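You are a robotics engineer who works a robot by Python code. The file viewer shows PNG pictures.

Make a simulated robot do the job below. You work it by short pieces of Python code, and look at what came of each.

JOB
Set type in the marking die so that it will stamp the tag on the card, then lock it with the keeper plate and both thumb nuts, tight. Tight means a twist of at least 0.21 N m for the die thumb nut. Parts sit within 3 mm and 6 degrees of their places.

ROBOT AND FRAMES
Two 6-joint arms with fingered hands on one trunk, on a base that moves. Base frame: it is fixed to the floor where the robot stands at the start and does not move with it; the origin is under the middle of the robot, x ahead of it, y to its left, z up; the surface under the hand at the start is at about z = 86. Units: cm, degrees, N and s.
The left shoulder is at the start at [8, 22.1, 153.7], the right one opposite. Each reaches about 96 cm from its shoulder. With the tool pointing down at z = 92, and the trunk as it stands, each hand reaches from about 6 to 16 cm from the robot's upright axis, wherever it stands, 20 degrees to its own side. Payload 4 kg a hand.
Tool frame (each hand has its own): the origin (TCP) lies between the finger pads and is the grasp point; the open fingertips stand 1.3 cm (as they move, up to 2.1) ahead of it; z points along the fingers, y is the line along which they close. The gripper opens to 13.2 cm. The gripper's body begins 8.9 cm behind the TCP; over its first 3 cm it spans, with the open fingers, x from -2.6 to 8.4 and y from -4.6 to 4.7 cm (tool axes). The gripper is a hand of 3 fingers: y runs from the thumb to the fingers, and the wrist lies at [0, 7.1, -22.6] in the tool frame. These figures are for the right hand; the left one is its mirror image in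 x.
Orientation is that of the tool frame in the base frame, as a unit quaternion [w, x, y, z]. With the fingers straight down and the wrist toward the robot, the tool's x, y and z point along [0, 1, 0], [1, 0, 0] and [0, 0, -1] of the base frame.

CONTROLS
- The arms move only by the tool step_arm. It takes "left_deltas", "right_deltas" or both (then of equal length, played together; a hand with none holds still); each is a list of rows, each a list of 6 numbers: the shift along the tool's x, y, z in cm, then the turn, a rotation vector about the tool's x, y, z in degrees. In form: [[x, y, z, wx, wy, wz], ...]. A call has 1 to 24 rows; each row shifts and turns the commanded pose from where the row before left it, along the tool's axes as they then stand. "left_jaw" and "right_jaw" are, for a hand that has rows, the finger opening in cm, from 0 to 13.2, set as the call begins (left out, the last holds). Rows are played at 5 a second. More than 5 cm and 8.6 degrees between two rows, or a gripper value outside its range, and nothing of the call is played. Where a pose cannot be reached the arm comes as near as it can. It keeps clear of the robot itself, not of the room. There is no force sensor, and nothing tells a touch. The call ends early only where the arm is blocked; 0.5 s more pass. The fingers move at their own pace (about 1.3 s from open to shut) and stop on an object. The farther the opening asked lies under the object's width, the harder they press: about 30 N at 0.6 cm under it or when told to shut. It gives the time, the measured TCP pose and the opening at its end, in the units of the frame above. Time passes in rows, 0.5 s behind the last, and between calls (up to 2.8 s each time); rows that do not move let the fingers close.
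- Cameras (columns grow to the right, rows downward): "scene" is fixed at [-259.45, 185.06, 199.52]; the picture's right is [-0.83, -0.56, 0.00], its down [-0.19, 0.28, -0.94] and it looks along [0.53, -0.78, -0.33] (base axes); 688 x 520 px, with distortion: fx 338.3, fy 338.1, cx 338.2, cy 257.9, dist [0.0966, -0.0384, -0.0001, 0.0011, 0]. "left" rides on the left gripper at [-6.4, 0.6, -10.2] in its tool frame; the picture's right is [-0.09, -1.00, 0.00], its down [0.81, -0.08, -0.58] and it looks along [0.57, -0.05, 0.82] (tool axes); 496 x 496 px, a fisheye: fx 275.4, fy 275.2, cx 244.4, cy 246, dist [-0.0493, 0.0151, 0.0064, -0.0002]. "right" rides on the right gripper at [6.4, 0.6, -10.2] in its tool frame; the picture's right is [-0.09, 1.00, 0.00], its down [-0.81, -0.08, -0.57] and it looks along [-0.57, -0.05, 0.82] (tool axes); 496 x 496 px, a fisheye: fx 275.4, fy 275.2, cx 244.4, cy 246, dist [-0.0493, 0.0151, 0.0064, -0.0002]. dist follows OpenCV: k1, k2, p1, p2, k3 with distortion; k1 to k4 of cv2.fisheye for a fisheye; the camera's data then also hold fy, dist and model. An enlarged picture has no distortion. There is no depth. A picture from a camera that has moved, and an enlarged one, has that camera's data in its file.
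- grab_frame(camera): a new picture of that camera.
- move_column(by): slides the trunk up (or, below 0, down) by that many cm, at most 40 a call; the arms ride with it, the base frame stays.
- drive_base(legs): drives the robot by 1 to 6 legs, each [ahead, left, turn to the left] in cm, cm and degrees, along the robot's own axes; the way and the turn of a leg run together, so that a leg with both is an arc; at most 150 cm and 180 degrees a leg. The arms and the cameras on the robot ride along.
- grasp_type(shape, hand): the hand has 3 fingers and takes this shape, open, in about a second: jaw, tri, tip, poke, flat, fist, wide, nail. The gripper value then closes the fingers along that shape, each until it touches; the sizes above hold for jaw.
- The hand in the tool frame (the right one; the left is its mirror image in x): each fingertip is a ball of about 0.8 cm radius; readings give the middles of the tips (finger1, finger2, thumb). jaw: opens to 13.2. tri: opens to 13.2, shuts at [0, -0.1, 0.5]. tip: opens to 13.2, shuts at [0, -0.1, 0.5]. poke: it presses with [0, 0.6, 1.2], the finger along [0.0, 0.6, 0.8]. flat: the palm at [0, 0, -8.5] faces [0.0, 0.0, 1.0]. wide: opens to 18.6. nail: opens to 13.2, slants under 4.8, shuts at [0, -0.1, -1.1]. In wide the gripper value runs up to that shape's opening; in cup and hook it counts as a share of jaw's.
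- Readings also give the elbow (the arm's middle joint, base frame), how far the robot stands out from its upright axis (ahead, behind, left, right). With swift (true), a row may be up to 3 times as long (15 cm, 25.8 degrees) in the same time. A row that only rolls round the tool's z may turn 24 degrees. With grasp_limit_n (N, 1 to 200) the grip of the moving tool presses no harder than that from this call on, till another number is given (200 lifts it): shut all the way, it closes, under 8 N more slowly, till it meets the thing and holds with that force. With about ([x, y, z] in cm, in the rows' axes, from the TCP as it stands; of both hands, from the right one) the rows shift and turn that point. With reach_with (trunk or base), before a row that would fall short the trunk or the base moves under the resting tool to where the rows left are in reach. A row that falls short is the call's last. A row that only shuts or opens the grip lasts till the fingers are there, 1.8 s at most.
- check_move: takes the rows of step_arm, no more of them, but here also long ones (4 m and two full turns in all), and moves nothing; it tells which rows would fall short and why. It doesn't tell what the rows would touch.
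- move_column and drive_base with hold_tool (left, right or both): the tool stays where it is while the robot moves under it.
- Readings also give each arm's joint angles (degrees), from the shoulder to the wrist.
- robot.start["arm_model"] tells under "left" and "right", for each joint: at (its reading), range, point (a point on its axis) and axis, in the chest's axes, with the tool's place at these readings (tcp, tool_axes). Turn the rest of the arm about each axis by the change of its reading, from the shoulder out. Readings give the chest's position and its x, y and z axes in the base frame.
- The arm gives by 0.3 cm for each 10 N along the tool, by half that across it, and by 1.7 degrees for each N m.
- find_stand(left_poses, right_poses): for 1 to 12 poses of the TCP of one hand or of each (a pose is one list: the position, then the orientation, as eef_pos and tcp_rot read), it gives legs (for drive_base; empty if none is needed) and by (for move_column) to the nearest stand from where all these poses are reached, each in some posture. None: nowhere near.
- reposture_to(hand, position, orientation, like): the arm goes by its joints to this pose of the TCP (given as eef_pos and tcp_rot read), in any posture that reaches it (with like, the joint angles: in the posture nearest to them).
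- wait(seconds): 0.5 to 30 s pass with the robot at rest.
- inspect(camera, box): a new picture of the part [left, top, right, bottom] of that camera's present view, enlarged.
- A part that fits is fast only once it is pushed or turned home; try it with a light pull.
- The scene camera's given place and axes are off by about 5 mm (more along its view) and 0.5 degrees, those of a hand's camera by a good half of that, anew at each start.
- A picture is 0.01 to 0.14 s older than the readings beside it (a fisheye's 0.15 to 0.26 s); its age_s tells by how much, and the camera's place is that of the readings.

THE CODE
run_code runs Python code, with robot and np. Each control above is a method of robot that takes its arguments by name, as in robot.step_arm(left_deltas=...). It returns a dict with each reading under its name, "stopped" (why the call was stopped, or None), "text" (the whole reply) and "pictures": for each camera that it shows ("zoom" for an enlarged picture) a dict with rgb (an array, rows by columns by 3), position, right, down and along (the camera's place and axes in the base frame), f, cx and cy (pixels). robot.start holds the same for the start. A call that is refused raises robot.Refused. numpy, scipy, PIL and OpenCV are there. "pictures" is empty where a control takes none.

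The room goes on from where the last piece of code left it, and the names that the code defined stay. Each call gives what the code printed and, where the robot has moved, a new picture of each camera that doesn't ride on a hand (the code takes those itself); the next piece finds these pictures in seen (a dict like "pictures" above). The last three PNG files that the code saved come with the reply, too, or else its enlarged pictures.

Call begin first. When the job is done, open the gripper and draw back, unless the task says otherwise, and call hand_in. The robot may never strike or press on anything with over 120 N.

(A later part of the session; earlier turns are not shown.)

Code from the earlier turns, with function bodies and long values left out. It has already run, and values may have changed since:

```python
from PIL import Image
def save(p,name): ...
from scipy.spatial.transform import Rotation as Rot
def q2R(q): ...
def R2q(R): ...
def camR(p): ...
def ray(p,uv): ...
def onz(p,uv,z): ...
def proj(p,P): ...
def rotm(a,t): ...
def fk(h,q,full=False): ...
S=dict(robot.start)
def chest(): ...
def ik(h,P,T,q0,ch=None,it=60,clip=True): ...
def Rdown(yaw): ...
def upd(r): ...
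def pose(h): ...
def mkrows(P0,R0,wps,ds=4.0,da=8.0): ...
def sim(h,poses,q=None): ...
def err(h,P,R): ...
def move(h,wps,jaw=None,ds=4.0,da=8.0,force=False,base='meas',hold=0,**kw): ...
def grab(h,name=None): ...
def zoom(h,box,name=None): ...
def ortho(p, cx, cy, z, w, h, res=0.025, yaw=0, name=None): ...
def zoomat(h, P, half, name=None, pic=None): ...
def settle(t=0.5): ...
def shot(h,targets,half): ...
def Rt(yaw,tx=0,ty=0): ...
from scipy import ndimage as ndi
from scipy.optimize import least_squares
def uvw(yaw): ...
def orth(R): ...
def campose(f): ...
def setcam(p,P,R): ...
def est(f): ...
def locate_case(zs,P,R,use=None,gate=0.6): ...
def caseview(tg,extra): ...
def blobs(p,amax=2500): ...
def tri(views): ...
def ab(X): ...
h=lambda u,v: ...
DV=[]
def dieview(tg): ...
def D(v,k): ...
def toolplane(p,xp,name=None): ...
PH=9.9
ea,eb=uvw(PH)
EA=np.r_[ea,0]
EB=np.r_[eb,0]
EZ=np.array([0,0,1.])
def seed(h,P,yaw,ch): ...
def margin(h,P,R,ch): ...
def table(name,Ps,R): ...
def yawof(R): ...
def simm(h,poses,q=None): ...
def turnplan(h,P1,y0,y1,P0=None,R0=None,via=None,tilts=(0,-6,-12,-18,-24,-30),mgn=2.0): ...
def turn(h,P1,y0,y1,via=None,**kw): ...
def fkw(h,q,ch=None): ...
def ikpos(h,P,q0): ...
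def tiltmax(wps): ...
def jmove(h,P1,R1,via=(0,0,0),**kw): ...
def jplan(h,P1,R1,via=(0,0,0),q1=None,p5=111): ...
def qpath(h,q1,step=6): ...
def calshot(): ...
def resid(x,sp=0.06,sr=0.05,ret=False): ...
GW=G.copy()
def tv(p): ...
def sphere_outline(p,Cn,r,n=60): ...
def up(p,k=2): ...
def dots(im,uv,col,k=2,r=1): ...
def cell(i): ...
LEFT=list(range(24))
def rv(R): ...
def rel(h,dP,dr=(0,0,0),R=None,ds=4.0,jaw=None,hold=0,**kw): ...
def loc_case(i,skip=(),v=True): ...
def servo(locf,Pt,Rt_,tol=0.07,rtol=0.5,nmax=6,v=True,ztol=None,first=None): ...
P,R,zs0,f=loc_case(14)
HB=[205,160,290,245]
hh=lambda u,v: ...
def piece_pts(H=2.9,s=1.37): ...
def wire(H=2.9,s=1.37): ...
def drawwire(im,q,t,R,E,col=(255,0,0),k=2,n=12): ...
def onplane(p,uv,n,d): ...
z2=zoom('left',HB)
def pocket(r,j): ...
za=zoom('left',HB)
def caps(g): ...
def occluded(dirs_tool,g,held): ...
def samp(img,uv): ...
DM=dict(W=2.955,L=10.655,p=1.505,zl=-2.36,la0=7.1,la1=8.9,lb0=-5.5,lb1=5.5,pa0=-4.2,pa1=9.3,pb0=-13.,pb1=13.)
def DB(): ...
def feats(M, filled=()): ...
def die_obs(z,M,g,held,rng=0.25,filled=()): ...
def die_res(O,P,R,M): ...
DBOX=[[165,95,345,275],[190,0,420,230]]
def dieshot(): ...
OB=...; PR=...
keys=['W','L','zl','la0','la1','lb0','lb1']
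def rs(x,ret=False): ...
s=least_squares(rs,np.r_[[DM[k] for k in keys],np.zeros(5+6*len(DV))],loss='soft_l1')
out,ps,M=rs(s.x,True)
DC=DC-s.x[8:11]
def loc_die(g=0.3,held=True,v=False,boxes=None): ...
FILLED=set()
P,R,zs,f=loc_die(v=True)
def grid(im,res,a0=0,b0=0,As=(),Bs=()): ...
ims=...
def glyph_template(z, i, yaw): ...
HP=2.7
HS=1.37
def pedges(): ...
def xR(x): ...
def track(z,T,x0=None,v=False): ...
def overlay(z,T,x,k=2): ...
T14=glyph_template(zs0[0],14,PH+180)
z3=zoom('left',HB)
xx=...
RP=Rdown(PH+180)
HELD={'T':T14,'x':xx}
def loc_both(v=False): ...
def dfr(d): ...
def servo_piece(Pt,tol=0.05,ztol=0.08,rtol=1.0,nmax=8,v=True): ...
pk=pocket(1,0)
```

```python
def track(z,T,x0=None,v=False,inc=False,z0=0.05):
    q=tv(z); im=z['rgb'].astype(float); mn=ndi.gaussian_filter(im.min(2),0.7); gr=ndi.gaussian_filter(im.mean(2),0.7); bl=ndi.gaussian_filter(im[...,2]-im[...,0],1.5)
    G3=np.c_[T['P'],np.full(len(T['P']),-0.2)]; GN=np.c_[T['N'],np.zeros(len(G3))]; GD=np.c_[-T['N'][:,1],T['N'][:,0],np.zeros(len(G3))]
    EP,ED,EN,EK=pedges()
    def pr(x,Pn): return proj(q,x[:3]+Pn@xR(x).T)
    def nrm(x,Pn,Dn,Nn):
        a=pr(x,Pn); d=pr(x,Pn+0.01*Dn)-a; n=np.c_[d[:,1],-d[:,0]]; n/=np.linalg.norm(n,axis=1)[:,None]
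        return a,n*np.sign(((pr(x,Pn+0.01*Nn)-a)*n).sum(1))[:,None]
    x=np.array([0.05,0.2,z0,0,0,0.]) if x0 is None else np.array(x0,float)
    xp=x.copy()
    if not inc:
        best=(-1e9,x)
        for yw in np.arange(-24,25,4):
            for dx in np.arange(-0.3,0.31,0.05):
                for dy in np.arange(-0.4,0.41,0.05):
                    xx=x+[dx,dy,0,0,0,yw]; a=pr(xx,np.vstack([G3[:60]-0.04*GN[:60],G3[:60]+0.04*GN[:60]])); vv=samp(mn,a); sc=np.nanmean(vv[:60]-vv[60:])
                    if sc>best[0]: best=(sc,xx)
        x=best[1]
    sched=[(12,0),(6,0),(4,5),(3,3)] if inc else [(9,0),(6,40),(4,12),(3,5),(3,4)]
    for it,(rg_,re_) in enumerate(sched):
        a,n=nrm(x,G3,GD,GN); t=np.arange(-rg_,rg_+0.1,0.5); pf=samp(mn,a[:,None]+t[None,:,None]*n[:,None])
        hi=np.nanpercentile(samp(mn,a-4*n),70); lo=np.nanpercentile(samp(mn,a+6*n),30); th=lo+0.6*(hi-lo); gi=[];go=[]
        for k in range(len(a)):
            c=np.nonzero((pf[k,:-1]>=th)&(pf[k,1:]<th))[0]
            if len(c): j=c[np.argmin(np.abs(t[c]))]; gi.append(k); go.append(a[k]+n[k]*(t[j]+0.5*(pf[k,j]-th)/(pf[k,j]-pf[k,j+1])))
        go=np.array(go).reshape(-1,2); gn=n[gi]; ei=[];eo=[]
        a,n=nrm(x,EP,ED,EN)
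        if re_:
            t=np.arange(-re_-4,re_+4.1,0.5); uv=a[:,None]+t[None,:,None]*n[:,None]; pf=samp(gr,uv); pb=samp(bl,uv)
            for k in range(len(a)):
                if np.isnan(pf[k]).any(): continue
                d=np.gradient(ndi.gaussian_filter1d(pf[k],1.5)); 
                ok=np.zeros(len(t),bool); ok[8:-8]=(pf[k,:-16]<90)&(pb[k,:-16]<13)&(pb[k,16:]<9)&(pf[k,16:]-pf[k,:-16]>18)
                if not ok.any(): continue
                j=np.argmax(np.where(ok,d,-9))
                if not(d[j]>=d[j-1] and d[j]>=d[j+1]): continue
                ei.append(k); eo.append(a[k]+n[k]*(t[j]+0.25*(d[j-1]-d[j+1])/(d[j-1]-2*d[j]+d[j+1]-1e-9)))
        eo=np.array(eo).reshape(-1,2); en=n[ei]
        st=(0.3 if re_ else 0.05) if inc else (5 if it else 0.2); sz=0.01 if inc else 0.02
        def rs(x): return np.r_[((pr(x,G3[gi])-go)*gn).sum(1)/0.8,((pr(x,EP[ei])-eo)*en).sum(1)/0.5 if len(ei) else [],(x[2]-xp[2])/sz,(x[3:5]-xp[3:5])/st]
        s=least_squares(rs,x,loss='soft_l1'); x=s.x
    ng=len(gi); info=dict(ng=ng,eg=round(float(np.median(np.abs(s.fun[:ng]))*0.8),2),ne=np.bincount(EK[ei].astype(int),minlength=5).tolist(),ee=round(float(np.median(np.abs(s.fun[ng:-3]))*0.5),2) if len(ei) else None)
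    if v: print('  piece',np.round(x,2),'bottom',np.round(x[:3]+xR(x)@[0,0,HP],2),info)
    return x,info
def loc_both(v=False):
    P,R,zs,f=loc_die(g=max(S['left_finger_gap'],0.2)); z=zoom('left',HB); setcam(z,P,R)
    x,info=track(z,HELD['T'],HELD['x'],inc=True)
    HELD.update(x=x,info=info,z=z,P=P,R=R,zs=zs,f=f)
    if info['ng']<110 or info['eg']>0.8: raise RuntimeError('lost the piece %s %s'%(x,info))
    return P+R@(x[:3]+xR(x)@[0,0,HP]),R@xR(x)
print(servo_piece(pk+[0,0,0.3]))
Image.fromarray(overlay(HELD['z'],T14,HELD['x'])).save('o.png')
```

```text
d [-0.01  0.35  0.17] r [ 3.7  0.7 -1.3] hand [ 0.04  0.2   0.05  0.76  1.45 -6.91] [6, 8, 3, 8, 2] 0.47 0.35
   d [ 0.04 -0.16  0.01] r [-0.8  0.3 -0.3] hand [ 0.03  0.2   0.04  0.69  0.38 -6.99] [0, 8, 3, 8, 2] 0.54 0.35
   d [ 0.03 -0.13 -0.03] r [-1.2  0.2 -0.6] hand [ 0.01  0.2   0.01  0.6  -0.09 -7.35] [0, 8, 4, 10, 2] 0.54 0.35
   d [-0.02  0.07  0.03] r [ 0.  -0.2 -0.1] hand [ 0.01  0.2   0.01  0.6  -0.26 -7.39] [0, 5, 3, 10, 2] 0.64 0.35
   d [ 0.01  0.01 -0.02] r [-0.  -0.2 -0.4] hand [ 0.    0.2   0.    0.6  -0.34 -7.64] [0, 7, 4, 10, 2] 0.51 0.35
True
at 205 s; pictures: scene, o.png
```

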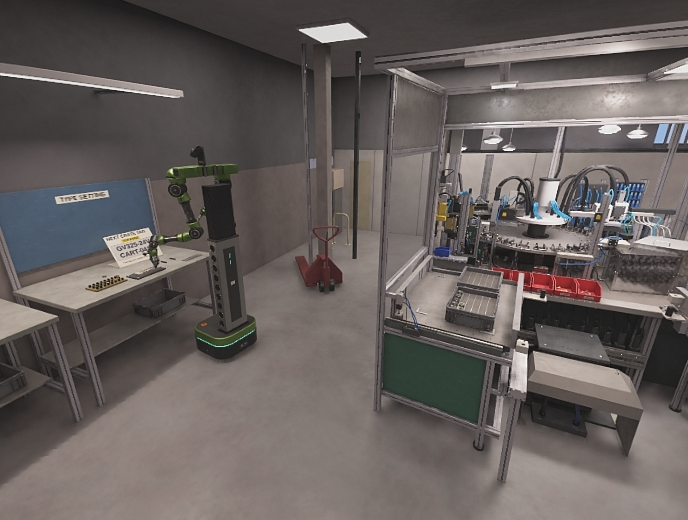

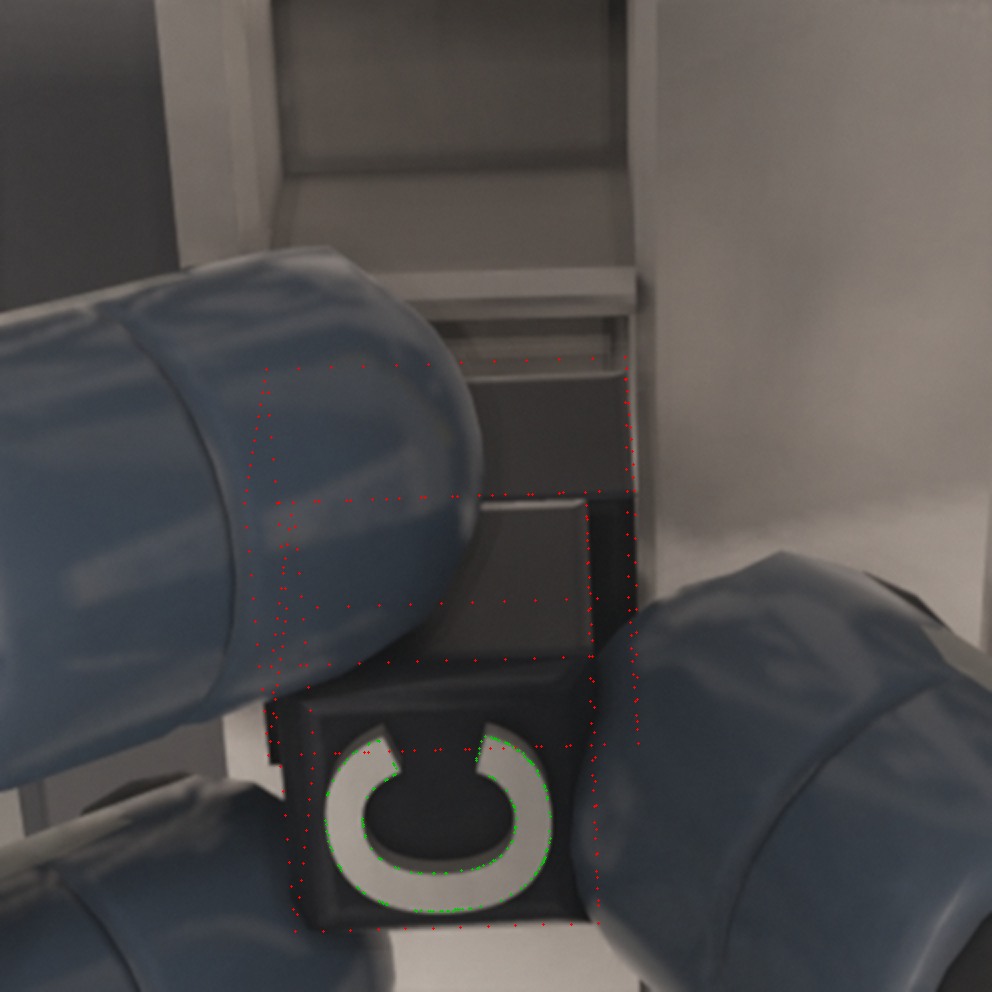

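```python
def track(z,T,x0=None,v=False,inc=False,z0=0.05):
    q=tv(z); im=z['rgb'].astype(float); mn=ndi.gaussian_filter(im.min(2),0.7); gr=ndi.gaussian_filter(im.mean(2),0.7); bl=ndi.gaussian_filter(im[...,2]-im[...,0],1.5)
    G3=np.c_[T['P'],np.full(len(T['P']),-0.2)]; GN=np.c_[T['N'],np.zeros(len(G3))]; GD=np.c_[-T['N'][:,1],T['N'][:,0],np.zeros(len(G3))]
    EP,ED,EN,EK=pedges()
    def pr(x,Pn): return proj(q,x[:3]+Pn@xR(x).T)
    def gg(x,Pn): return Pn@rotm([0,0,1],np.radians(x[8])).T+[x[6],x[7],0]
    def nrm(x,Pn,Dn,Nn):
        a=pr(x,Pn); d=pr(x,Pn+0.01*Dn)-a; n=np.c_[d[:,1],-d[:,0]]; n/=np.linalg.norm(n,axis=1)[:,None]
        return a,n*np.sign(((pr(x,Pn+0.01*Nn)-a)*n).sum(1))[:,None]
    x=np.array([0.05,0.2,z0,0,0,0.,0,0,0]) if x0 is None else np.array(x0,float)
    xp=x.copy()
    if not inc:
        best=(-1e9,x); Q=np.vstack([G3[:60]-0.04*GN[:60],G3[:60]+0.04*GN[:60]])
        for yw in np.arange(-24,25,4):
            for dx in np.arange(-0.3,0.31,0.05):
                for dy in np.arange(-0.4,0.41,0.05):
                    xx=x+[dx,dy,0,0,0,yw,0,0,0]; vv=samp(mn,pr(xx,Q)); sc=np.nanmean(vv[:60]-vv[60:])
                    if sc>best[0]: best=(sc,xx)
        x=best[1]
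    sched=[(12,0),(6,0),(4,0),(3,0)] if inc else [(9,0),(6,40),(4,12),(3,5),(3,4)]
    for it,(rg_,re_) in enumerate(sched):
        a,n=nrm(x,gg(x,G3),GD,GN); t=np.arange(-rg_,rg_+0.1,0.5); pf=samp(mn,a[:,None]+t[None,:,None]*n[:,None])
        hi=np.nanpercentile(samp(mn,a-4*n),70); lo=np.nanpercentile(samp(mn,a+6*n),30); th=lo+0.6*(hi-lo); gi=[];go=[]
        for k in range(len(a)):
            c=np.nonzero((pf[k,:-1]>=th)&(pf[k,1:]<th))[0]
            if len(c): j=c[np.argmin(np.abs(t[c]))]; gi.append(k); go.append(a[k]+n[k]*(t[j]+0.5*(pf[k,j]-th)/(pf[k,j]-pf[k,j+1])))
        go=np.array(go).reshape(-1,2); gn=n[gi]; ei=[];eo=[]
        a,n=nrm(x,EP,ED,EN)
        if re_:
            t=np.arange(-re_-4,re_+4.1,0.5); uv=a[:,None]+t[None,:,None]*n[:,None]; pf=samp(gr,uv); pb=samp(bl,uv)
            for k in range(len(a)):
                if np.isnan(pf[k]).any(): continue
                d=np.gradient(ndi.gaussian_filter1d(pf[k],1.5)); 
                ok=np.zeros(len(t),bool); ok[8:-8]=(pf[k,:-16]<100)&(pb[k,:-16]<13)&(pb[k,16:]<9)&(pf[k,16:]-pf[k,:-16]>30)
                if not ok.any(): continue
                j=np.argmax(np.where(ok,d,-9))
                if not(d[j]>=d[j-1] and d[j]>=d[j+1]): continue
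                ei.append(k); eo.append(a[k]+n[k]*(t[j]+0.25*(d[j-1]-d[j+1])/(d[j-1]-2*d[j]+d[j+1]-1e-9)))
        eo=np.array(eo).reshape(-1,2); en=n[ei]
        sg=np.array([9,9,1e-4,1e-3,1e-3,99,1e-4,1e-4,1e-3]) if inc else np.array([9,9,0.015,5 if it else .2,5 if it else .2,99,0.015,0.01,0.3])
        def rs(x): return np.r_[((pr(x,gg(x,G3[gi]))-go)*gn).sum(1)/1.0,((pr(x,EP[ei])-eo)*en).sum(1)/0.5 if len(ei) else [],(x-xp)/sg]
        s=least_squares(rs,x,loss='soft_l1',x_scale=np.minimum(sg,[.1,.1,.1,1,1,1,.1,.1,1])); x=s.x
    ng=len(gi); info=dict(ng=ng,eg=round(float(np.median(np.abs(s.fun[:ng]))),2),ne=np.bincount(EK[ei].astype(int),minlength=5).tolist(),ee=round(float(np.median(np.abs(s.fun[ng:-9]))*0.5),2) if len(ei) else None)
    if v: print('  piece',np.round(x,2),'bottom',np.round(x[:3]+xR(x)@[0,0,HP],2),info)
    return x,info
def overlay(z,T,x,k=2):
    im=up(z,k); q=tv(z); drawwire(im,q,x[:3],xR(x),wire(HP,HS),k=k)
    G3=np.c_[T['P'],np.full(len(T['P']),-0.2)]@rotm([0,0,1],np.radians(x[8])).T+[x[6],x[7],0]; dots(im,proj(q,x[:3]+G3@xR(x).T),(0,200,0),k,1 if k>1 else 0); return im
rel('left',(0,0,2.5),R=HELD['R'],ds=1.5)
CLEAN=DC+14*EA+2*EB+[0,0,5]
move('left',[(CLEAN,pose('left')[1])],ds=2.5); settle()
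z=zoom('left',HB); xx,info=track(z,T14,v=True); HELD.update(x=xx)
Image.fromarray(overlay(z,T14,xx)).save('o.png'); print(S['left_joint angles'])
```

```text
piece [ 0.01  0.2   0.05  0.85  1.79 -7.52  0.03  0.    0.98] bottom [0.09 0.15 2.75] {'ng': 160, 'eg': 0.22, 'ne': [10, 8, 3, 9, 2], 'ee': 0.11}
[39.7, 6.7, 0.0, 83.0, 26.5, -59.6, 135.6]
at 208 s; pictures: scene, o.png
```

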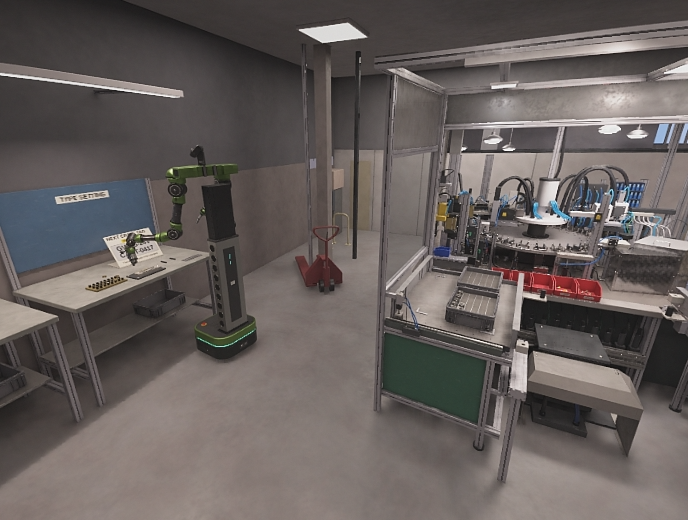

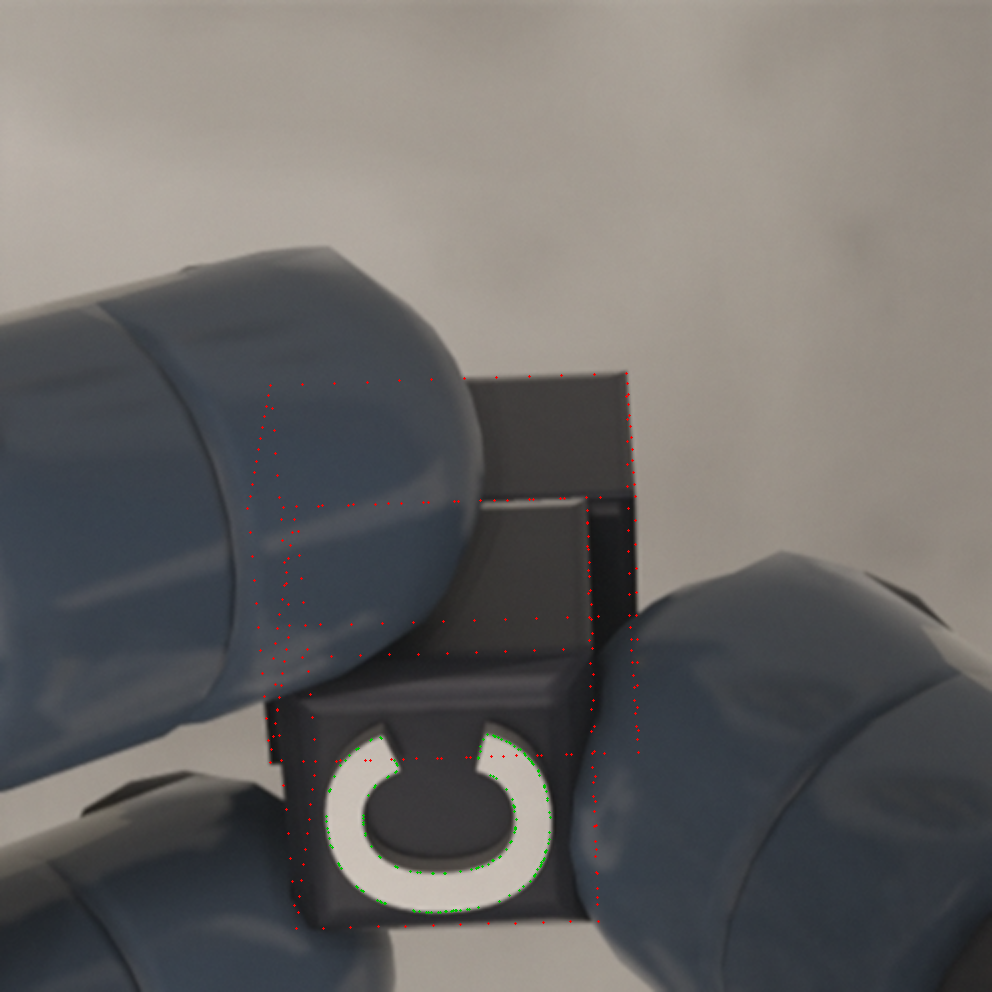

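```python
def hand_for(Pb,x):
    R=RP@xR(x).T; return Pb-R@(x[:3]+xR(x)@[0,0,HP]),R
def servo_piece(Pt,tol=0.05,ztol=0.08,rtol=1.0,nmax=8,v=True):
    for k in range(nmax+1):
        Pb,Rb=loc_both(); d=Pt-Pb; dr=rv(RP@Rb.T); dd=DB().T@d
        if v: print('   d',dfr(d),'r',np.round(dr,1),'hand',np.round(HELD['x'][[0,1,5]],2),HELD['info']['eg'],S['left_finger_gap'])
        HELD['d']=d
        if np.abs(dd[:2]).max()<tol and abs(d[2])<ztol and np.abs(dr).max()<rtol: return True
        if k==nmax: break
        if np.abs(dr).max()>rtol:
            dR=Rot.from_rotvec(np.radians(dr*0.9)).as_matrix(); arm=Pb-HELD['P']; rel('left',d-(dR@arm-arm),dr*0.9,HELD['R'],ds=1.0)
        else:
            g=1.0 if np.abs(dd[:2]).max()>0.2 else 0.7; st=d*g; st[2]=d[2]*(1 if abs(d[2])>0.2 else 0.7)
            if np.linalg.norm(st)<0.07: st[2]+=0.06*np.sign(d[2])
            rel('left',st,R=HELD['R'],ds=0.6)
    return False
move('left',[hand_for(pk+[0,0,2.3],xx)],ds=2.5)
print(servo_piece(pk+[0,0,2.0],tol=0.1,ztol=0.3))
print(servo_piece(pk+[0,0,0.25],ztol=0.1))
a1=overlay(HELD['z'],T14,HELD['x'],1)
d=HELD['d']; rel('left',d*[0.5,0.5,1]+[0,0,-0.55],R=HELD['R'],ds=0.15)
Pb,Rb=loc_both(); print(dfr(Pb-pk),rv(RP@Rb.T),HELD['x'],HELD['info'])
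Image.fromarray(np.hstack([a1,overlay(HELD['z'],T14,HELD['x'],1)])).save('o.png')
```

```text
d [-0.29  0.13 -0.27] r [-0.1 -0.2  1.1] hand [ 0.    0.2  -6.21] 0.21 0.35
   d [-0.01 -0.03 -0.01] r [-0.4  0.2  0.4] hand [ 0.    0.2  -6.33] 0.22 0.35
True
   d [-0.01 -0.02 -1.76] r [-0.4  0.2  0.4] hand [ 0.    0.2  -6.35] 0.2 0.35
   d [0.19 0.04 0.16] r [-0.4  0.3  0.2] hand [ 0.    0.2  -6.54] 0.18 0.35
   d [0.1  0.05 0.02] r [-0.4  0.3  0.2] hand [ 0.    0.2  -6.57] 0.17 0.35
   d [-0.    0.06  0.08] r [-0.4  0.3  0.3] hand [ 0.   0.2 -6.5] 0.18 0.35
   d [-0.05 -0.02 -0.07] r [-0.4  0.2  0.4] hand [ 0.    0.2  -6.38] 0.2 0.35
   d [ 0.07 -0.02  0.11] r [-0.5  0.3  0.2] hand [ 0.    0.2  -6.58] 0.16 0.35
   d [ 0.11 -0.02 -0.06] r [-0.4  0.2  0.2] hand [ 0.   0.2 -6.5] 0.19 0.35
   d [-0.01  0.    0.01] r [-0.4  0.2  0.3] hand [ 0.01  0.18 -6.43] 0.23 0.39
True
[-0.03  0.   -0.34] [-0.4   0.27  0.73] [ 0.01  0.18  0.05  0.85  1.79 -6.03  0.03  0.    0.98] {'ng': 160, 'eg': 0.25, 'ne': [0, 0, 0, 0, 0], 'ee': None}
at 222 s; pictures: scene, o.png
```

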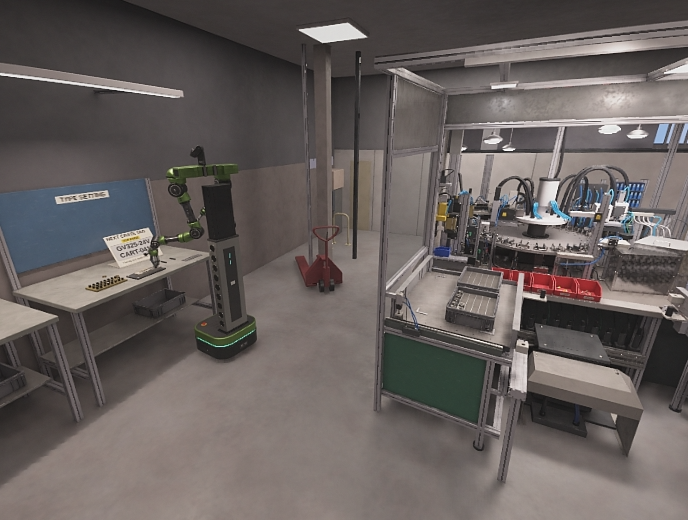

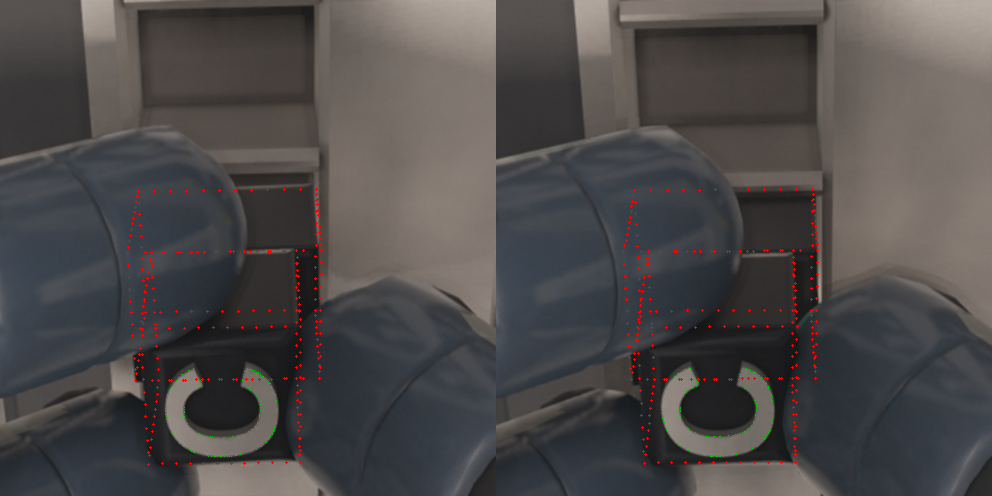

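```python
ims=[]
for j in (1.0,1.6):
    upd(robot.step_arm(left_deltas=[[0]*6]*3,left_jaw=j)); settle(); ims.append(zoom('left',HB)['rgb']); print(S['left_finger_gap'])
rel('left',(0,0,2.0),R=HELD['R'],ds=0.8)
FILLED.add((1,0)); LEFT.remove(14)
P,R,zs,f=loc_die(g=1.6,held=False,v=True)
z=zoomat('left',pk+[0,0,1.5],1.6,pic=f); setcam(z,P,R); b=blobs(z,amax=20000); print(b)
X=onz(z,b,DC[2]+1.57); print([dfr(x_-pk) for x_ in X],T14['cent'])
ims.append(z['rgb']); Image.fromarray(np.hstack(ims)).save('o.png')
```

```text
0.83
1.27
  die n 58 e 0.003 [-0.06 -0.03  0.   -0.03  0.01 -0.  ]
[]
[] [0.05 0.  ]
at 227 s; pictures: scene, o.png
```

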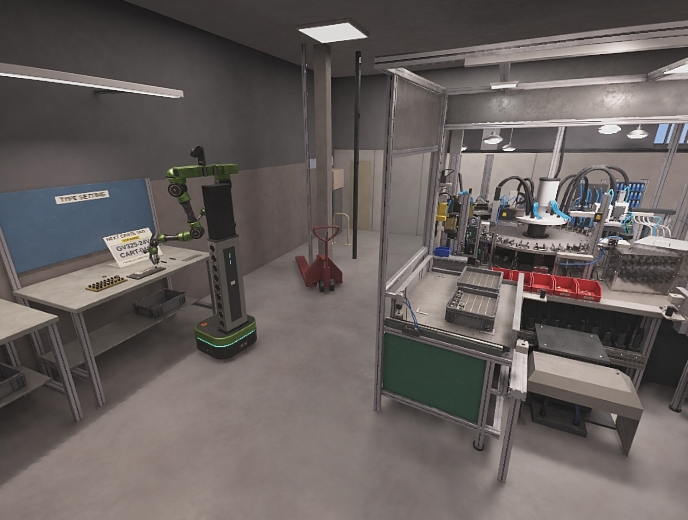

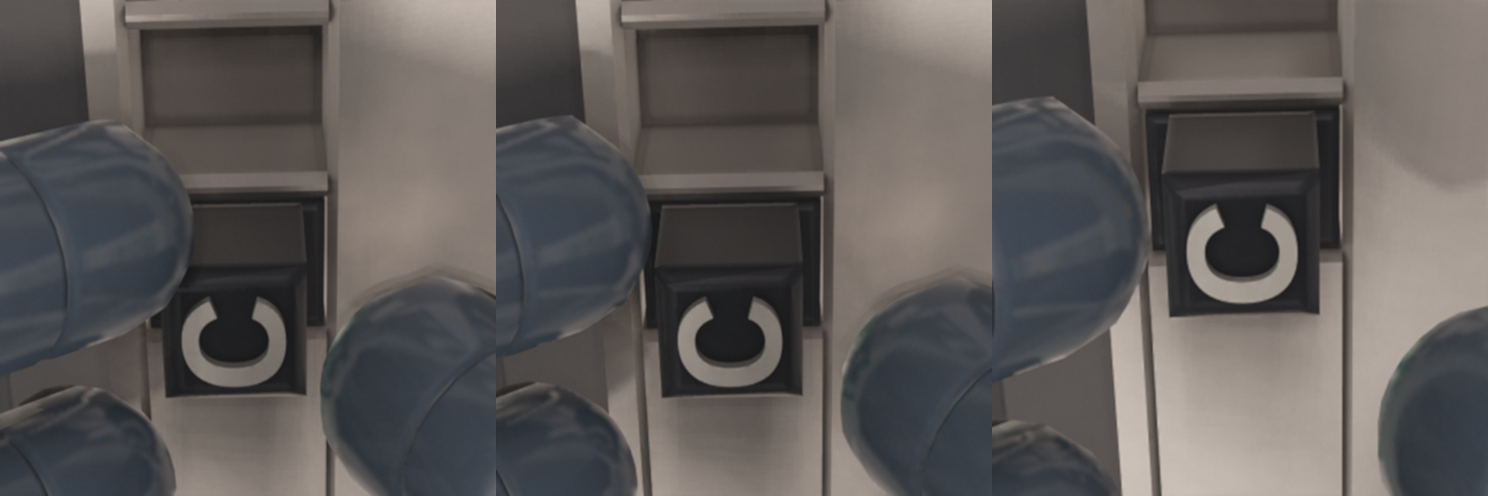

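```python
def check_seat(z,T,pk):
    Rp_=z['R'].T@RP; x0=np.r_[z['R'].T@(pk+[0,0,HS]-z['P']),rv(Rp_),0.02,0,0]
    x,info=track(z,T,x0,inc=True); x,info=track(z,T,x,inc=True); d=z['R']@(x[:3]-x0[:3])
    return dfr(d),round(float(x[5]-x0[5]),1),info['ng'],info['eg']
print(check_seat(z,T14,pk)); TPL={14:T14}
s1=zoom('scene',[120,250,280,380],'z1.png')
print(onz(s1,[[330,400],[400,490],[590,420]],0))
```

```text
(array([0.01, 0.05, 0.  ]), 2.3, 160, 0.26)
[[ 16.7   21.77   0.  ]
 [-26.69  34.26   0.  ]
 [-43.25  -8.41   0.  ]]
at 227 s; pictures: z1.png
```

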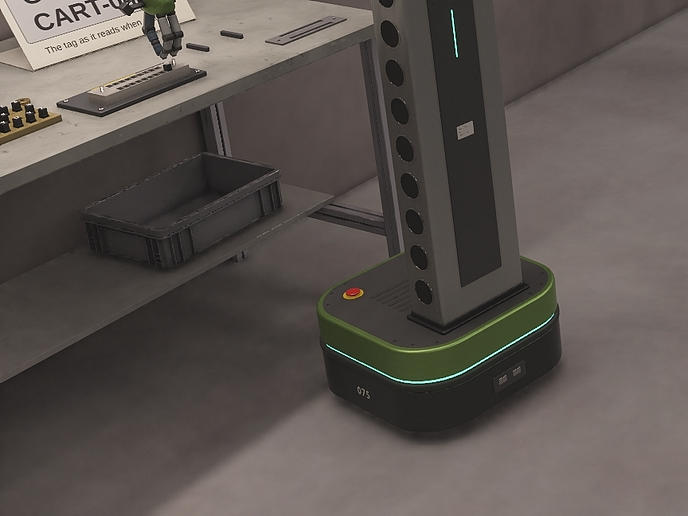

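```python
def base(): return np.array(S['robot x, y, heading'],float)
def stand(s,fwd=0,hd=0):
    t=ea*fwd+eb*s
    for k in range(2):
        b=base(); d=t-b[:2]; dh=hd-b[2]
        if np.linalg.norm(d)<(1.0 if k==0 else 2.0) and abs(dh)<2: break
        c,s_=np.cos(np.radians(b[2])),np.sin(np.radians(b[2]))
        r=upd(robot.drive_base(legs=[[float(c*d[0]+s_*d[1]),float(-s_*d[0]+c*d[1]),float(dh) if abs(dh)>1.5 else 0.0]]))
        if r.get('stopped') or 'bump' in r['text']: print(r['text']); raise RuntimeError('drive')
    settle(); return base()
def chest_at(s,fwd=0,hd=0,dz=0): 
    Rz=rotm([0,0,1],np.radians(hd)); return np.r_[ea*fwd+eb*s,158.4+dz]+Rz@[0.4,0.35,0],Rz
def best_s(i,yaw,need=22):
    for s in range(0,36,4):
        m=min(margin('left',GW[i]+[0,0,zz],Rdown(yaw),chest_at(s))[0] for zz in(0,6))
        if m>=need: return s
def setjaw(j,lim=200,n=2):
    upd(robot.step_arm(left_deltas=[[0]*6]*n,left_jaw=j,grasp_limit_n=lim))
GC=np.array([0.04,0.22,0.28]); ZT=96.0
def pick(i,yaw,v=True):
    Rg=Rdown(yaw); Pg=cell(i)-Rg@GC
    move('left',[(np.r_[Pg[:2],93.5],Rg),(Pg+[0,0,1.7],Rg)],ds=3.5)
    lc=lambda:loc_case(i,v=False)
    P,R,zs,f=servo(lc,Pg+[0,0,1.5],Rg,0.12,0.7,ztol=0.3,v=False)
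    rel('left',Pg-P,R=R,ds=0.6)
    P,R,zs,f=servo(lc,Pg,Rg,0.06,1.0,nmax=8,v=False)
    z=zoom('left',HB); setcam(z,P,R); T=glyph_template(z,i,yaw); TPL[i]=T
    xin=R.T@(cell(i)-P)
    if v: print('  at piece',np.round(xin,2),'glyph off',np.round(T['cen'],2),np.round(T['size'],2))
    if np.abs(T['cen']).max()>0.15 or abs(T['size'][1]-0.86)>0.08 and T['size'][1]>0.3: raise RuntimeError('odd glyph')
    setjaw(0,3,8); settle(); g1=S['left_finger_gap']; z1=zoom('left',HB)
    rel('left',(0,0,1.6),R=R,ds=0.4); settle(); z2=zoom('left',HB); g2=S['left_finger_gap']
    z0=xin[2]-0.04
    x,info=track(z2,T,np.r_[0.05,0.2,z0,0,0,0,0,0,0]); LEFT.remove(i)
    if v: print('  gaps',g1,g2,'held',np.round(x,2),info)
    HELD.clear(); HELD.update(T=T,i=i,z0=z0,x=x,pics=[z['rgb'],z1['rgb'],z2['rgb']])
    if info['ng']<120 or info['eg']>0.6: raise RuntimeError('pick doubtful')
    return R
def up_to(z=ZT,ds=2.0):
    P,R=pose('left'); rel('left',(0,0,z-P[2]),ds=ds)
up_to(); setjaw(1.8); move('left',[(np.r_[34,56,ZT],RP)])
print({i:best_s(i,PH+180) for i in (16,22,6,4,9,0,5,7,19,20,1,2,11)})
print(stand(20)); R=pick(16,PH+180); Image.fromarray(np.hstack(HELD['pics'])).save('o.png')
```

```text
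{16: 12, 22: 0, 6: 4, 4: 8, 9: 12, 0: 20, 5: 4, 7: 0, 19: 4, 20: 4, 1: 16, 2: 16, 11: 8}
[-3.56 19.99 -0.2 ]
  at piece [0.03 0.2  0.25] glyph off [-0.01 -0.01] [0.81 0.84]
  gaps 0.46 0.46 held [-0.14  0.24  0.41  3.04  6.07  2.63  0.28  0.   -0.09] {'ng': 160, 'eg': 0.85, 'ne': [10, 8, 3, 4, 0], 'ee': 0.2}
Traceback (most recent call last):
  File "code55", line 44, in <module>
    print(stand(20)); R=pick(16,PH+180); Image.fromarray(np.hstack(HELD['pics'])).save('o.png')
                        ~~~~^^^^^^^^^^^
  File "code55", line 38, in pick
    if info['ng']<120 or info['eg']>0.6: raise RuntimeError('pick doubtful')
                                         ^^^^^^^^^^^^^^^^^^^^^^^^^^^^^^^^^^^
RuntimeError: pick doubtful
at 245 s; pictures: scene, 720_zoom.png, 723_zoom.png, 726_zoom.png
```

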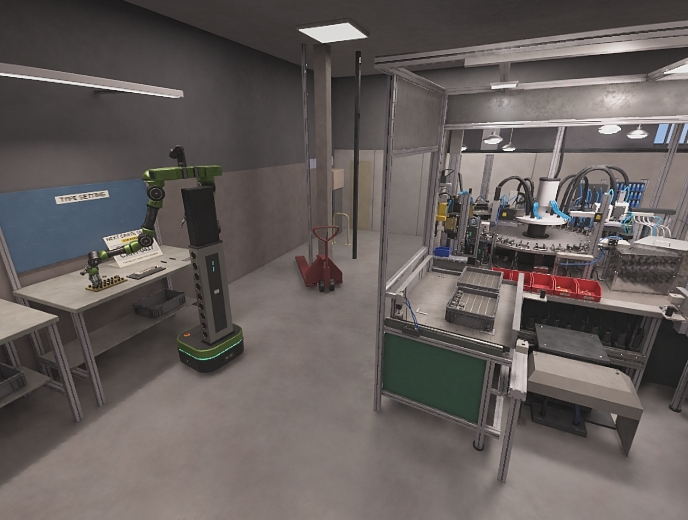

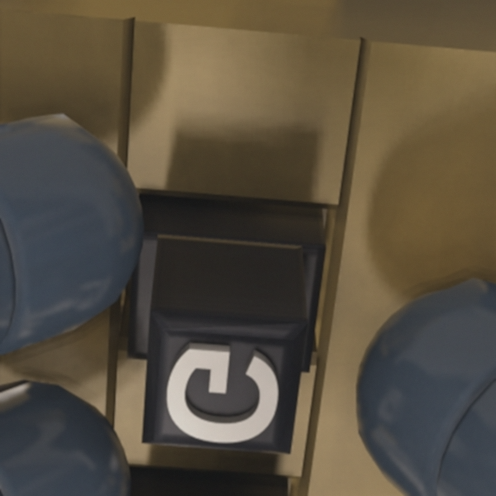

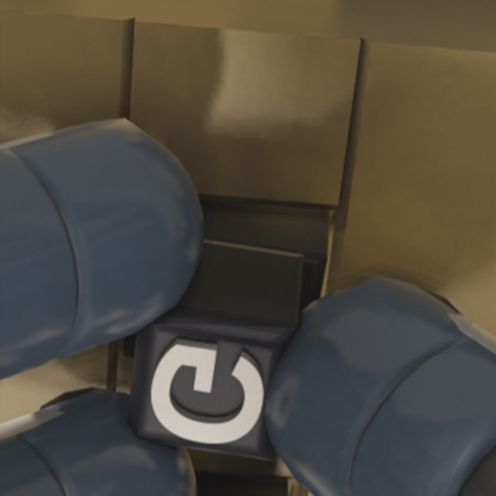

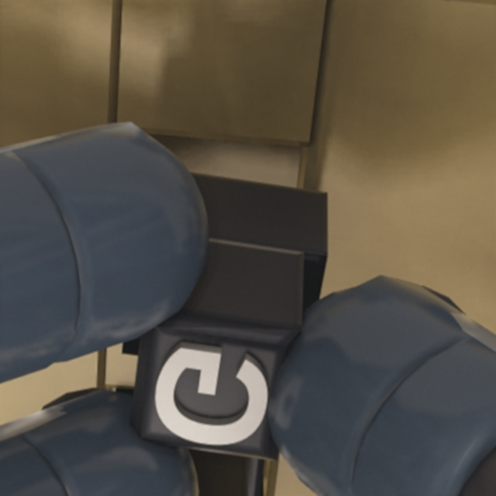

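```python
import inspect as _insp
def rob(r): return np.sign(r)*np.sqrt(2*(np.sqrt(1+r*r)-1))
def track(z,T,x0=None,v=False,inc=False,z0=0.05,edges=True):
    q=tv(z); im=z['rgb'].astype(float); mn=ndi.gaussian_filter(im.min(2),0.7); gr=ndi.gaussian_filter(im.mean(2),0.7); bl=ndi.gaussian_filter(im[...,2]-im[...,0],1.5)
    G3=np.c_[T['P'],np.full(len(T['P']),-0.2)]; GN=np.c_[T['N'],np.zeros(len(G3))]; GD=np.c_[-T['N'][:,1],T['N'][:,0],np.zeros(len(G3))]
    EP,ED,EN,EK=pedges()
    def pr(x,Pn): return proj(q,x[:3]+Pn@xR(x).T)
    def gg(x,Pn): return Pn@rotm([0,0,1],np.radians(x[8])).T+[x[6],x[7],0]
    def nrm(x,Pn,Dn,Nn):
        a=pr(x,Pn); d=pr(x,Pn+0.01*Dn)-a; n=np.c_[d[:,1],-d[:,0]]; n/=np.linalg.norm(n,axis=1)[:,None]
        return a,n*np.sign(((pr(x,Pn+0.01*Nn)-a)*n).sum(1))[:,None]
    x=np.array([0.05,0.2,z0,0,0,0.,0,0,0]) if x0 is None else np.array(x0,float)
    xp=x.copy()
    if not inc:
        best=(-1e9,x); Q=np.vstack([G3[:60]-0.04*GN[:60],G3[:60]+0.04*GN[:60]])
        for yw in np.arange(-24,25,4):
            for dx in np.arange(-0.3,0.31,0.05):
                for dy in np.arange(-0.4,0.41,0.05):
                    xx=x+[dx,dy,0,0,0,yw,0,0,0]; vv=samp(mn,pr(xx,Q)); sc=np.nanmean(vv[:60]-vv[60:])
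                    if sc>best[0]: best=(sc,xx)
        x=best[1]
    fix=inc or not edges
    sched=[(12,0),(6,0),(4,0),(3,0)] if fix else [(9,0),(6,45),(4,12),(3,5),(3,4)]
    for it,(rg_,re_) in enumerate(sched):
        a,n=nrm(x,gg(x,G3),GD,GN); t=np.arange(-rg_,rg_+0.1,0.5); pf=samp(mn,a[:,None]+t[None,:,None]*n[:,None])
        hi=np.nanpercentile(samp(mn,a-4*n),70); lo=np.nanpercentile(samp(mn,a+6*n),30); th=lo+0.6*(hi-lo); gi=[];go=[]
        for k in range(len(a)):
            c=np.nonzero((pf[k,:-1]>=th)&(pf[k,1:]<th))[0]
            if len(c): j=c[np.argmin(np.abs(t[c]))]; gi.append(k); go.append(a[k]+n[k]*(t[j]+0.5*(pf[k,j]-th)/(pf[k,j]-pf[k,j+1])))
        go=np.array(go).reshape(-1,2); gn=n[gi]; ei=[];eo=[]
        a,n=nrm(x,EP,ED,EN)
        if re_:
            t=np.arange(-re_-4,re_+4.1,0.5); uv=a[:,None]+t[None,:,None]*n[:,None]; pf=np.nan_to_num(samp(gr,uv),nan=0); pb=np.nan_to_num(samp(bl,uv),nan=99)
            for k in range(len(a)):
                d=np.gradient(ndi.gaussian_filter1d(pf[k],1.5)); 
                ok=np.zeros(len(t),bool); ok[8:-8]=(pf[k,:-16]<100)&(pb[k,:-16]<13)&(pb[k,16:]<5)&(pf[k,16:]-pf[k,:-16]>30)
                if EK[k]==3: ok&=np.abs(t)<8
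                if EK[k]==4: ok&=np.abs(t)<14
                if not ok.any(): continue
                j=np.argmax(np.where(ok,d,-9))
                if not(d[j]>=d[j-1] and d[j]>=d[j+1]): continue
                ei.append(k); eo.append(a[k]+n[k]*(t[j]+0.25*(d[j-1]-d[j+1])/(d[j-1]-2*d[j]+d[j+1]-1e-9)))
        eo=np.array(eo).reshape(-1,2); en=n[ei]
        sg=np.array([9,9,1e-4,1e-3,1e-3,99,1e-4,1e-4,1e-3]) if fix else np.array([9,9,0.015,5 if it else .2,5 if it else .2,99,0.01,0.007,0.3])
        def dat(x): return ((pr(x,gg(x,G3[gi]))-go)*gn).sum(1),(((pr(x,EP[ei])-eo)*en).sum(1) if len(ei) else np.zeros(0))
        def rs(x): a_,b_=dat(x); return np.r_[rob(a_),rob(b_/0.5),(x-xp)/sg]
        s=least_squares(rs,x,x_scale=np.minimum(sg,[.1,.1,.1,1,1,1,.1,.1,1])); x=s.x
    a_,b_=dat(x); info=dict(ng=len(gi),eg=round(float(np.median(np.abs(a_))),2) if len(gi) else 9,ne=np.bincount(EK[ei].astype(int),minlength=5).tolist(),ee=round(float(np.median(np.abs(b_))),2) if len(ei) else None)
    if v: print('  piece',np.round(x,2),'bottom',np.round(x[:3]+xR(x)@[0,0,HP],2),info)
    return x,info
def cleanfit():
    move('left',[(CLEAN+[0,0,0.5],RP)],ds=2.5); settle(); z=zoom('left',HB)
    x,info=track(z,HELD['T'],z0=HELD['z0'],v=True); HELD.update(x=x,info=info,clean=overlay(z,HELD['T'],x,1))
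    if info['ng']<120 or info['eg']>0.6 or info['ne'][0]<4 or info['ne'][1]<4 or info['ee']>0.6: raise RuntimeError('clean fit doubtful')
up_to(); move('left',[(np.r_[36,72,ZT],RP)],ds=2.5); print(stand(0)); cleanfit(); Image.fromarray(HELD['clean']).save('o.png')
```

```text
[ 0.04  0.18 -0.2 ]
  piece [-0.01  0.25  0.2   2.84  1.16  3.03  0.02  0.   -0.16] bottom [0.05 0.12 2.9 ] {'ng': 160, 'eg': 0.23, 'ne': [12, 8, 3, 8, 1], 'ee': 0.09}
at 252 s; pictures: scene, o.png
```

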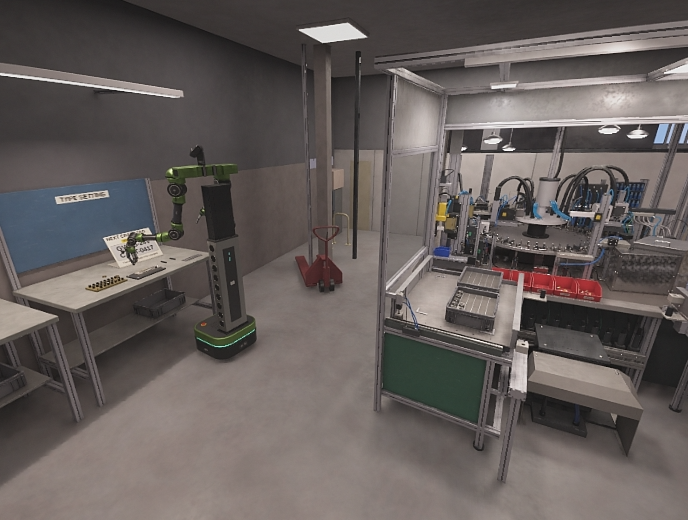

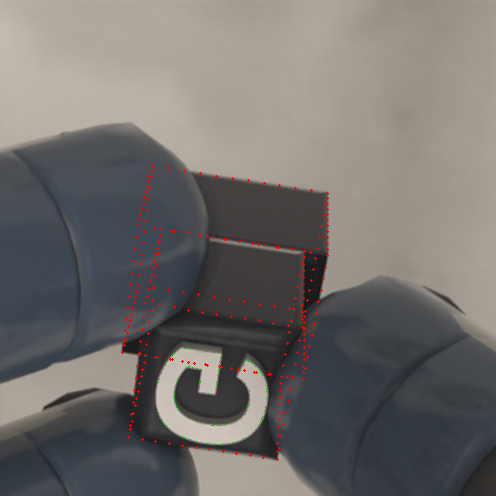

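```python
def approach(r,j,v=False):
    pk=pocket(r,j); x0=HELD['x'].copy()
    move('left',[hand_for(pk+[0,0,2.4],HELD['x'])],ds=2.5)
    servo_piece(pk+[0,0,2.1],tol=0.1,ztol=0.3,rtol=0.8,v=v)
    dx=HELD['x']-x0
    if np.abs(dx[:2]).max()>0.06: raise RuntimeError('piece shifted in the hand %s'%dx)
    ok=servo_piece(pk+[0,0,0.27],tol=0.05,ztol=0.1,rtol=1.2,nmax=12,v=v)
    if not ok: raise RuntimeError('servo')
    dx=HELD['x']-x0
    if np.abs(dx[:2]).max()>0.06: raise RuntimeError('piece shifted in the hand %s'%dx)
def insert(r,j,depth=0.33):
    pk=pocket(r,j); x0=HELD['x'].copy(); d=HELD['d']
    rel('left',d*[0.5,0.5,1]+[0,0,-0.27-depth],R=HELD['R'],ds=0.15)
    Pb,Rb=loc_both(); e=DB().T@(Pb-pk); dx=HELD['x']-x0
    print('  inserted',np.round(e,2),'rot',np.round(rv(RP@Rb.T),1),'shift in hand',np.round(dx[[0,1,5]],2),S['left_finger_gap'])
    HELD['ins']=overlay(HELD['z'],HELD['T'],HELD['x'],1)
    if e[2]>-0.2 or abs(dx[0])>0.05 or abs(dx[1])>0.1 or np.abs(e[:2]).max()>0.14: raise RuntimeError('insert doubtful')
def release(r,j):
    pk=pocket(r,j)
    setjaw(1.0,3,4); settle(); setjaw(1.6,200,2); settle(); z1=zoom('left',HB)
    rel('left',(0,0,1.5),R=HELD['R'],ds=0.8); FILLED.add((r,j))
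    P,R,zs,f=loc_die(g=1.6,held=False)
    z=zoomat('left',pk+[0,0,1.5],1.6,pic=f); setcam(z,P,R); res=check_seat(z,HELD['T'],pk); print('  seat',res)
    HELD['after']=z['rgb']; HELD['rel']=z1['rgb']
    if np.abs(res[0]).max()>0.1 or res[2]<110 or res[3]>0.8: raise RuntimeError('seat doubtful')
    up_to()
def strip(keys=('clean','ins','after')): return np.hstack([HELD[k] for k in keys if k in HELD])
try: approach(0,0,True); insert(0,0); release(0,0)
finally: Image.fromarray(strip()).save('o.png')
```

```text
d [ 0.05 -0.08  0.04] r [-0.  -0.1 -0.1] hand [-0.01  0.25  3.02] 0.22 0.46
   d [ 0.08 -0.07 -1.79] r [ 0.  -0.1 -0.1] hand [-0.01  0.25  3.02] 0.21 0.46
   d [0.   0.04 0.01] r [-0.  -0.1 -0. ] hand [-0.01  0.25  3.08] 0.2 0.46
  inserted [ 0.11 -0.05 -0.29] rot [-0.  -0.  -0.2] shift in hand [-0.  -0.  -0.2] 0.46
  seat (array([ 0.03,  0.05, -0.  ]), -0.8, 160, 0.3)
at 263 s; pictures: scene, o.png
```

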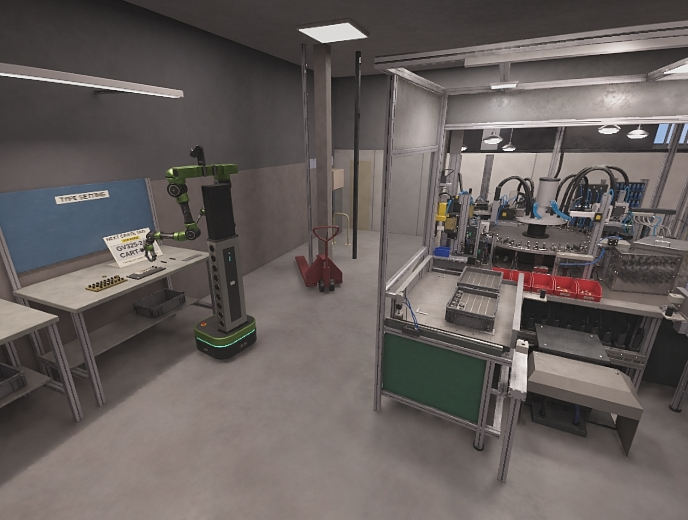

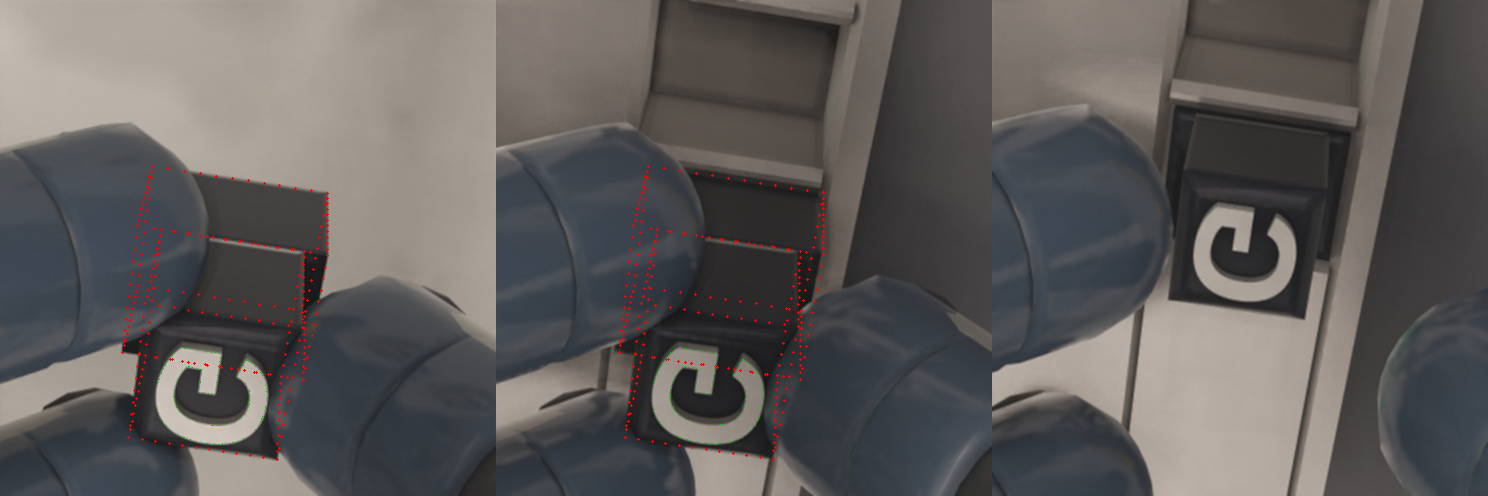

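```python
def fetch(i):
    s=best_s(i,PH+180); setjaw(1.8)
    if s>0:
        move('left',[(np.r_[36,50+0.6*s,ZT],RP)] if s>12 else [(np.r_[36,58,ZT],RP)]); stand(s)
    move('left',[(np.r_[cell(i)[:2],ZT-0.5],RP)])
    pick(i,PH+180); up_to()
    if s>0:
        move('left',[(np.r_[42,54+s*0.9,ZT],RP)],ds=2.5); stand(0)
    cleanfit()
def pick(i,yaw,v=True):
    Rg=Rdown(yaw); Pg=cell(i)-Rg@GC
    move('left',[(np.r_[Pg[:2],93.0],Rg),(Pg+[0,0,1.7],Rg)],ds=3.5)
    lc=lambda:loc_case(i,v=False)
    P,R,zs,f=servo(lc,Pg+[0,0,1.5],Rg,0.12,0.7,ztol=0.3,v=False)
    rel('left',Pg-P,R=R,ds=0.6)
    P,R,zs,f=servo(lc,Pg,Rg,0.06,1.0,nmax=10,v=False)
    z=zoom('left',HB); setcam(z,P,R); T=glyph_template(z,i,yaw); TPL[i]=T
    xin=R.T@(cell(i)-P)
    if v: print('  at piece',np.round(xin,2),'glyph off',np.round(T['cen'],2),np.round(T['size'],2))
    if np.abs(T['cen']).max()>0.15 or (abs(T['size'][1]-0.86)>0.08 and T['size'][1]>0.3): raise RuntimeError('odd glyph')
    setjaw(0,3,8); settle(); g1=S['left_finger_gap']; z1=zoom('left',HB)
    rel('left',(0,0,1.6),R=R,ds=0.4); settle(); z2=zoom('left',HB); g2=S['left_finger_gap']
    z0=xin[2]-0.04; LEFT.remove(i)
    HELD.clear(); HELD.update(T=T,i=i,z0=z0,pics=[z['rgb'],z1['rgb'],z2['rgb']])
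    x,info=track(z2,T,z0=z0,edges=False); HELD['x']=x
    if v: print('  gaps',g1,g2,'held',np.round(x[[0,1,5]],2),info['ng'],info['eg'])
    if info['ng']<120 or info['eg']>0.8: raise RuntimeError('pick doubtful')
    return R
try: fetch(22); approach(0,1,True); insert(0,1)
finally: Image.fromarray(strip()).save('o.png')
```

```text
at piece [0.03 0.21 0.26] glyph off [ 0.01 -0.01] [0.79 0.85]
  gaps 0.66 0.66 held [0.02 0.23 2.16] 160 0.24
  piece [-0.02  0.19  0.2   1.27  1.81  1.76  0.02 -0.   -0.05] bottom [0.06 0.13 2.9 ] {'ng': 160, 'eg': 0.34, 'ne': [12, 8, 3, 8, 1], 'ee': 0.08}
   d [ 0.1   0.16 -0.15] r [0.1 0.1 0.8] hand [-0.04  0.2   2.65] 0.47 0.58
   d [ 0.05 -0.03  0.03] r [ 0.1 -0.   0.4] hand [-0.04  0.2   2.72] 0.4 0.58
   d [ 0.06 -0.02 -1.8 ] r [ 0.1 -0.   0.4] hand [-0.04  0.2   2.71] 0.42 0.58
   d [-0.01 -0.24 -0.13] r [ 0.1 -0.   0.3] hand [-0.04  0.2   2.65] 0.49 0.58
   d [-0.04  0.05 -0.05] r [0.1 0.  0.3] hand [-0.04  0.2   2.66] 0.51 0.58
  inserted [ 0.05 -0.08 -0.36] rot [ 0.1 -0.   0.1] shift in hand [ 0.    0.01 -0.29] 0.58
at 292 s; pictures: scene, o.png
```

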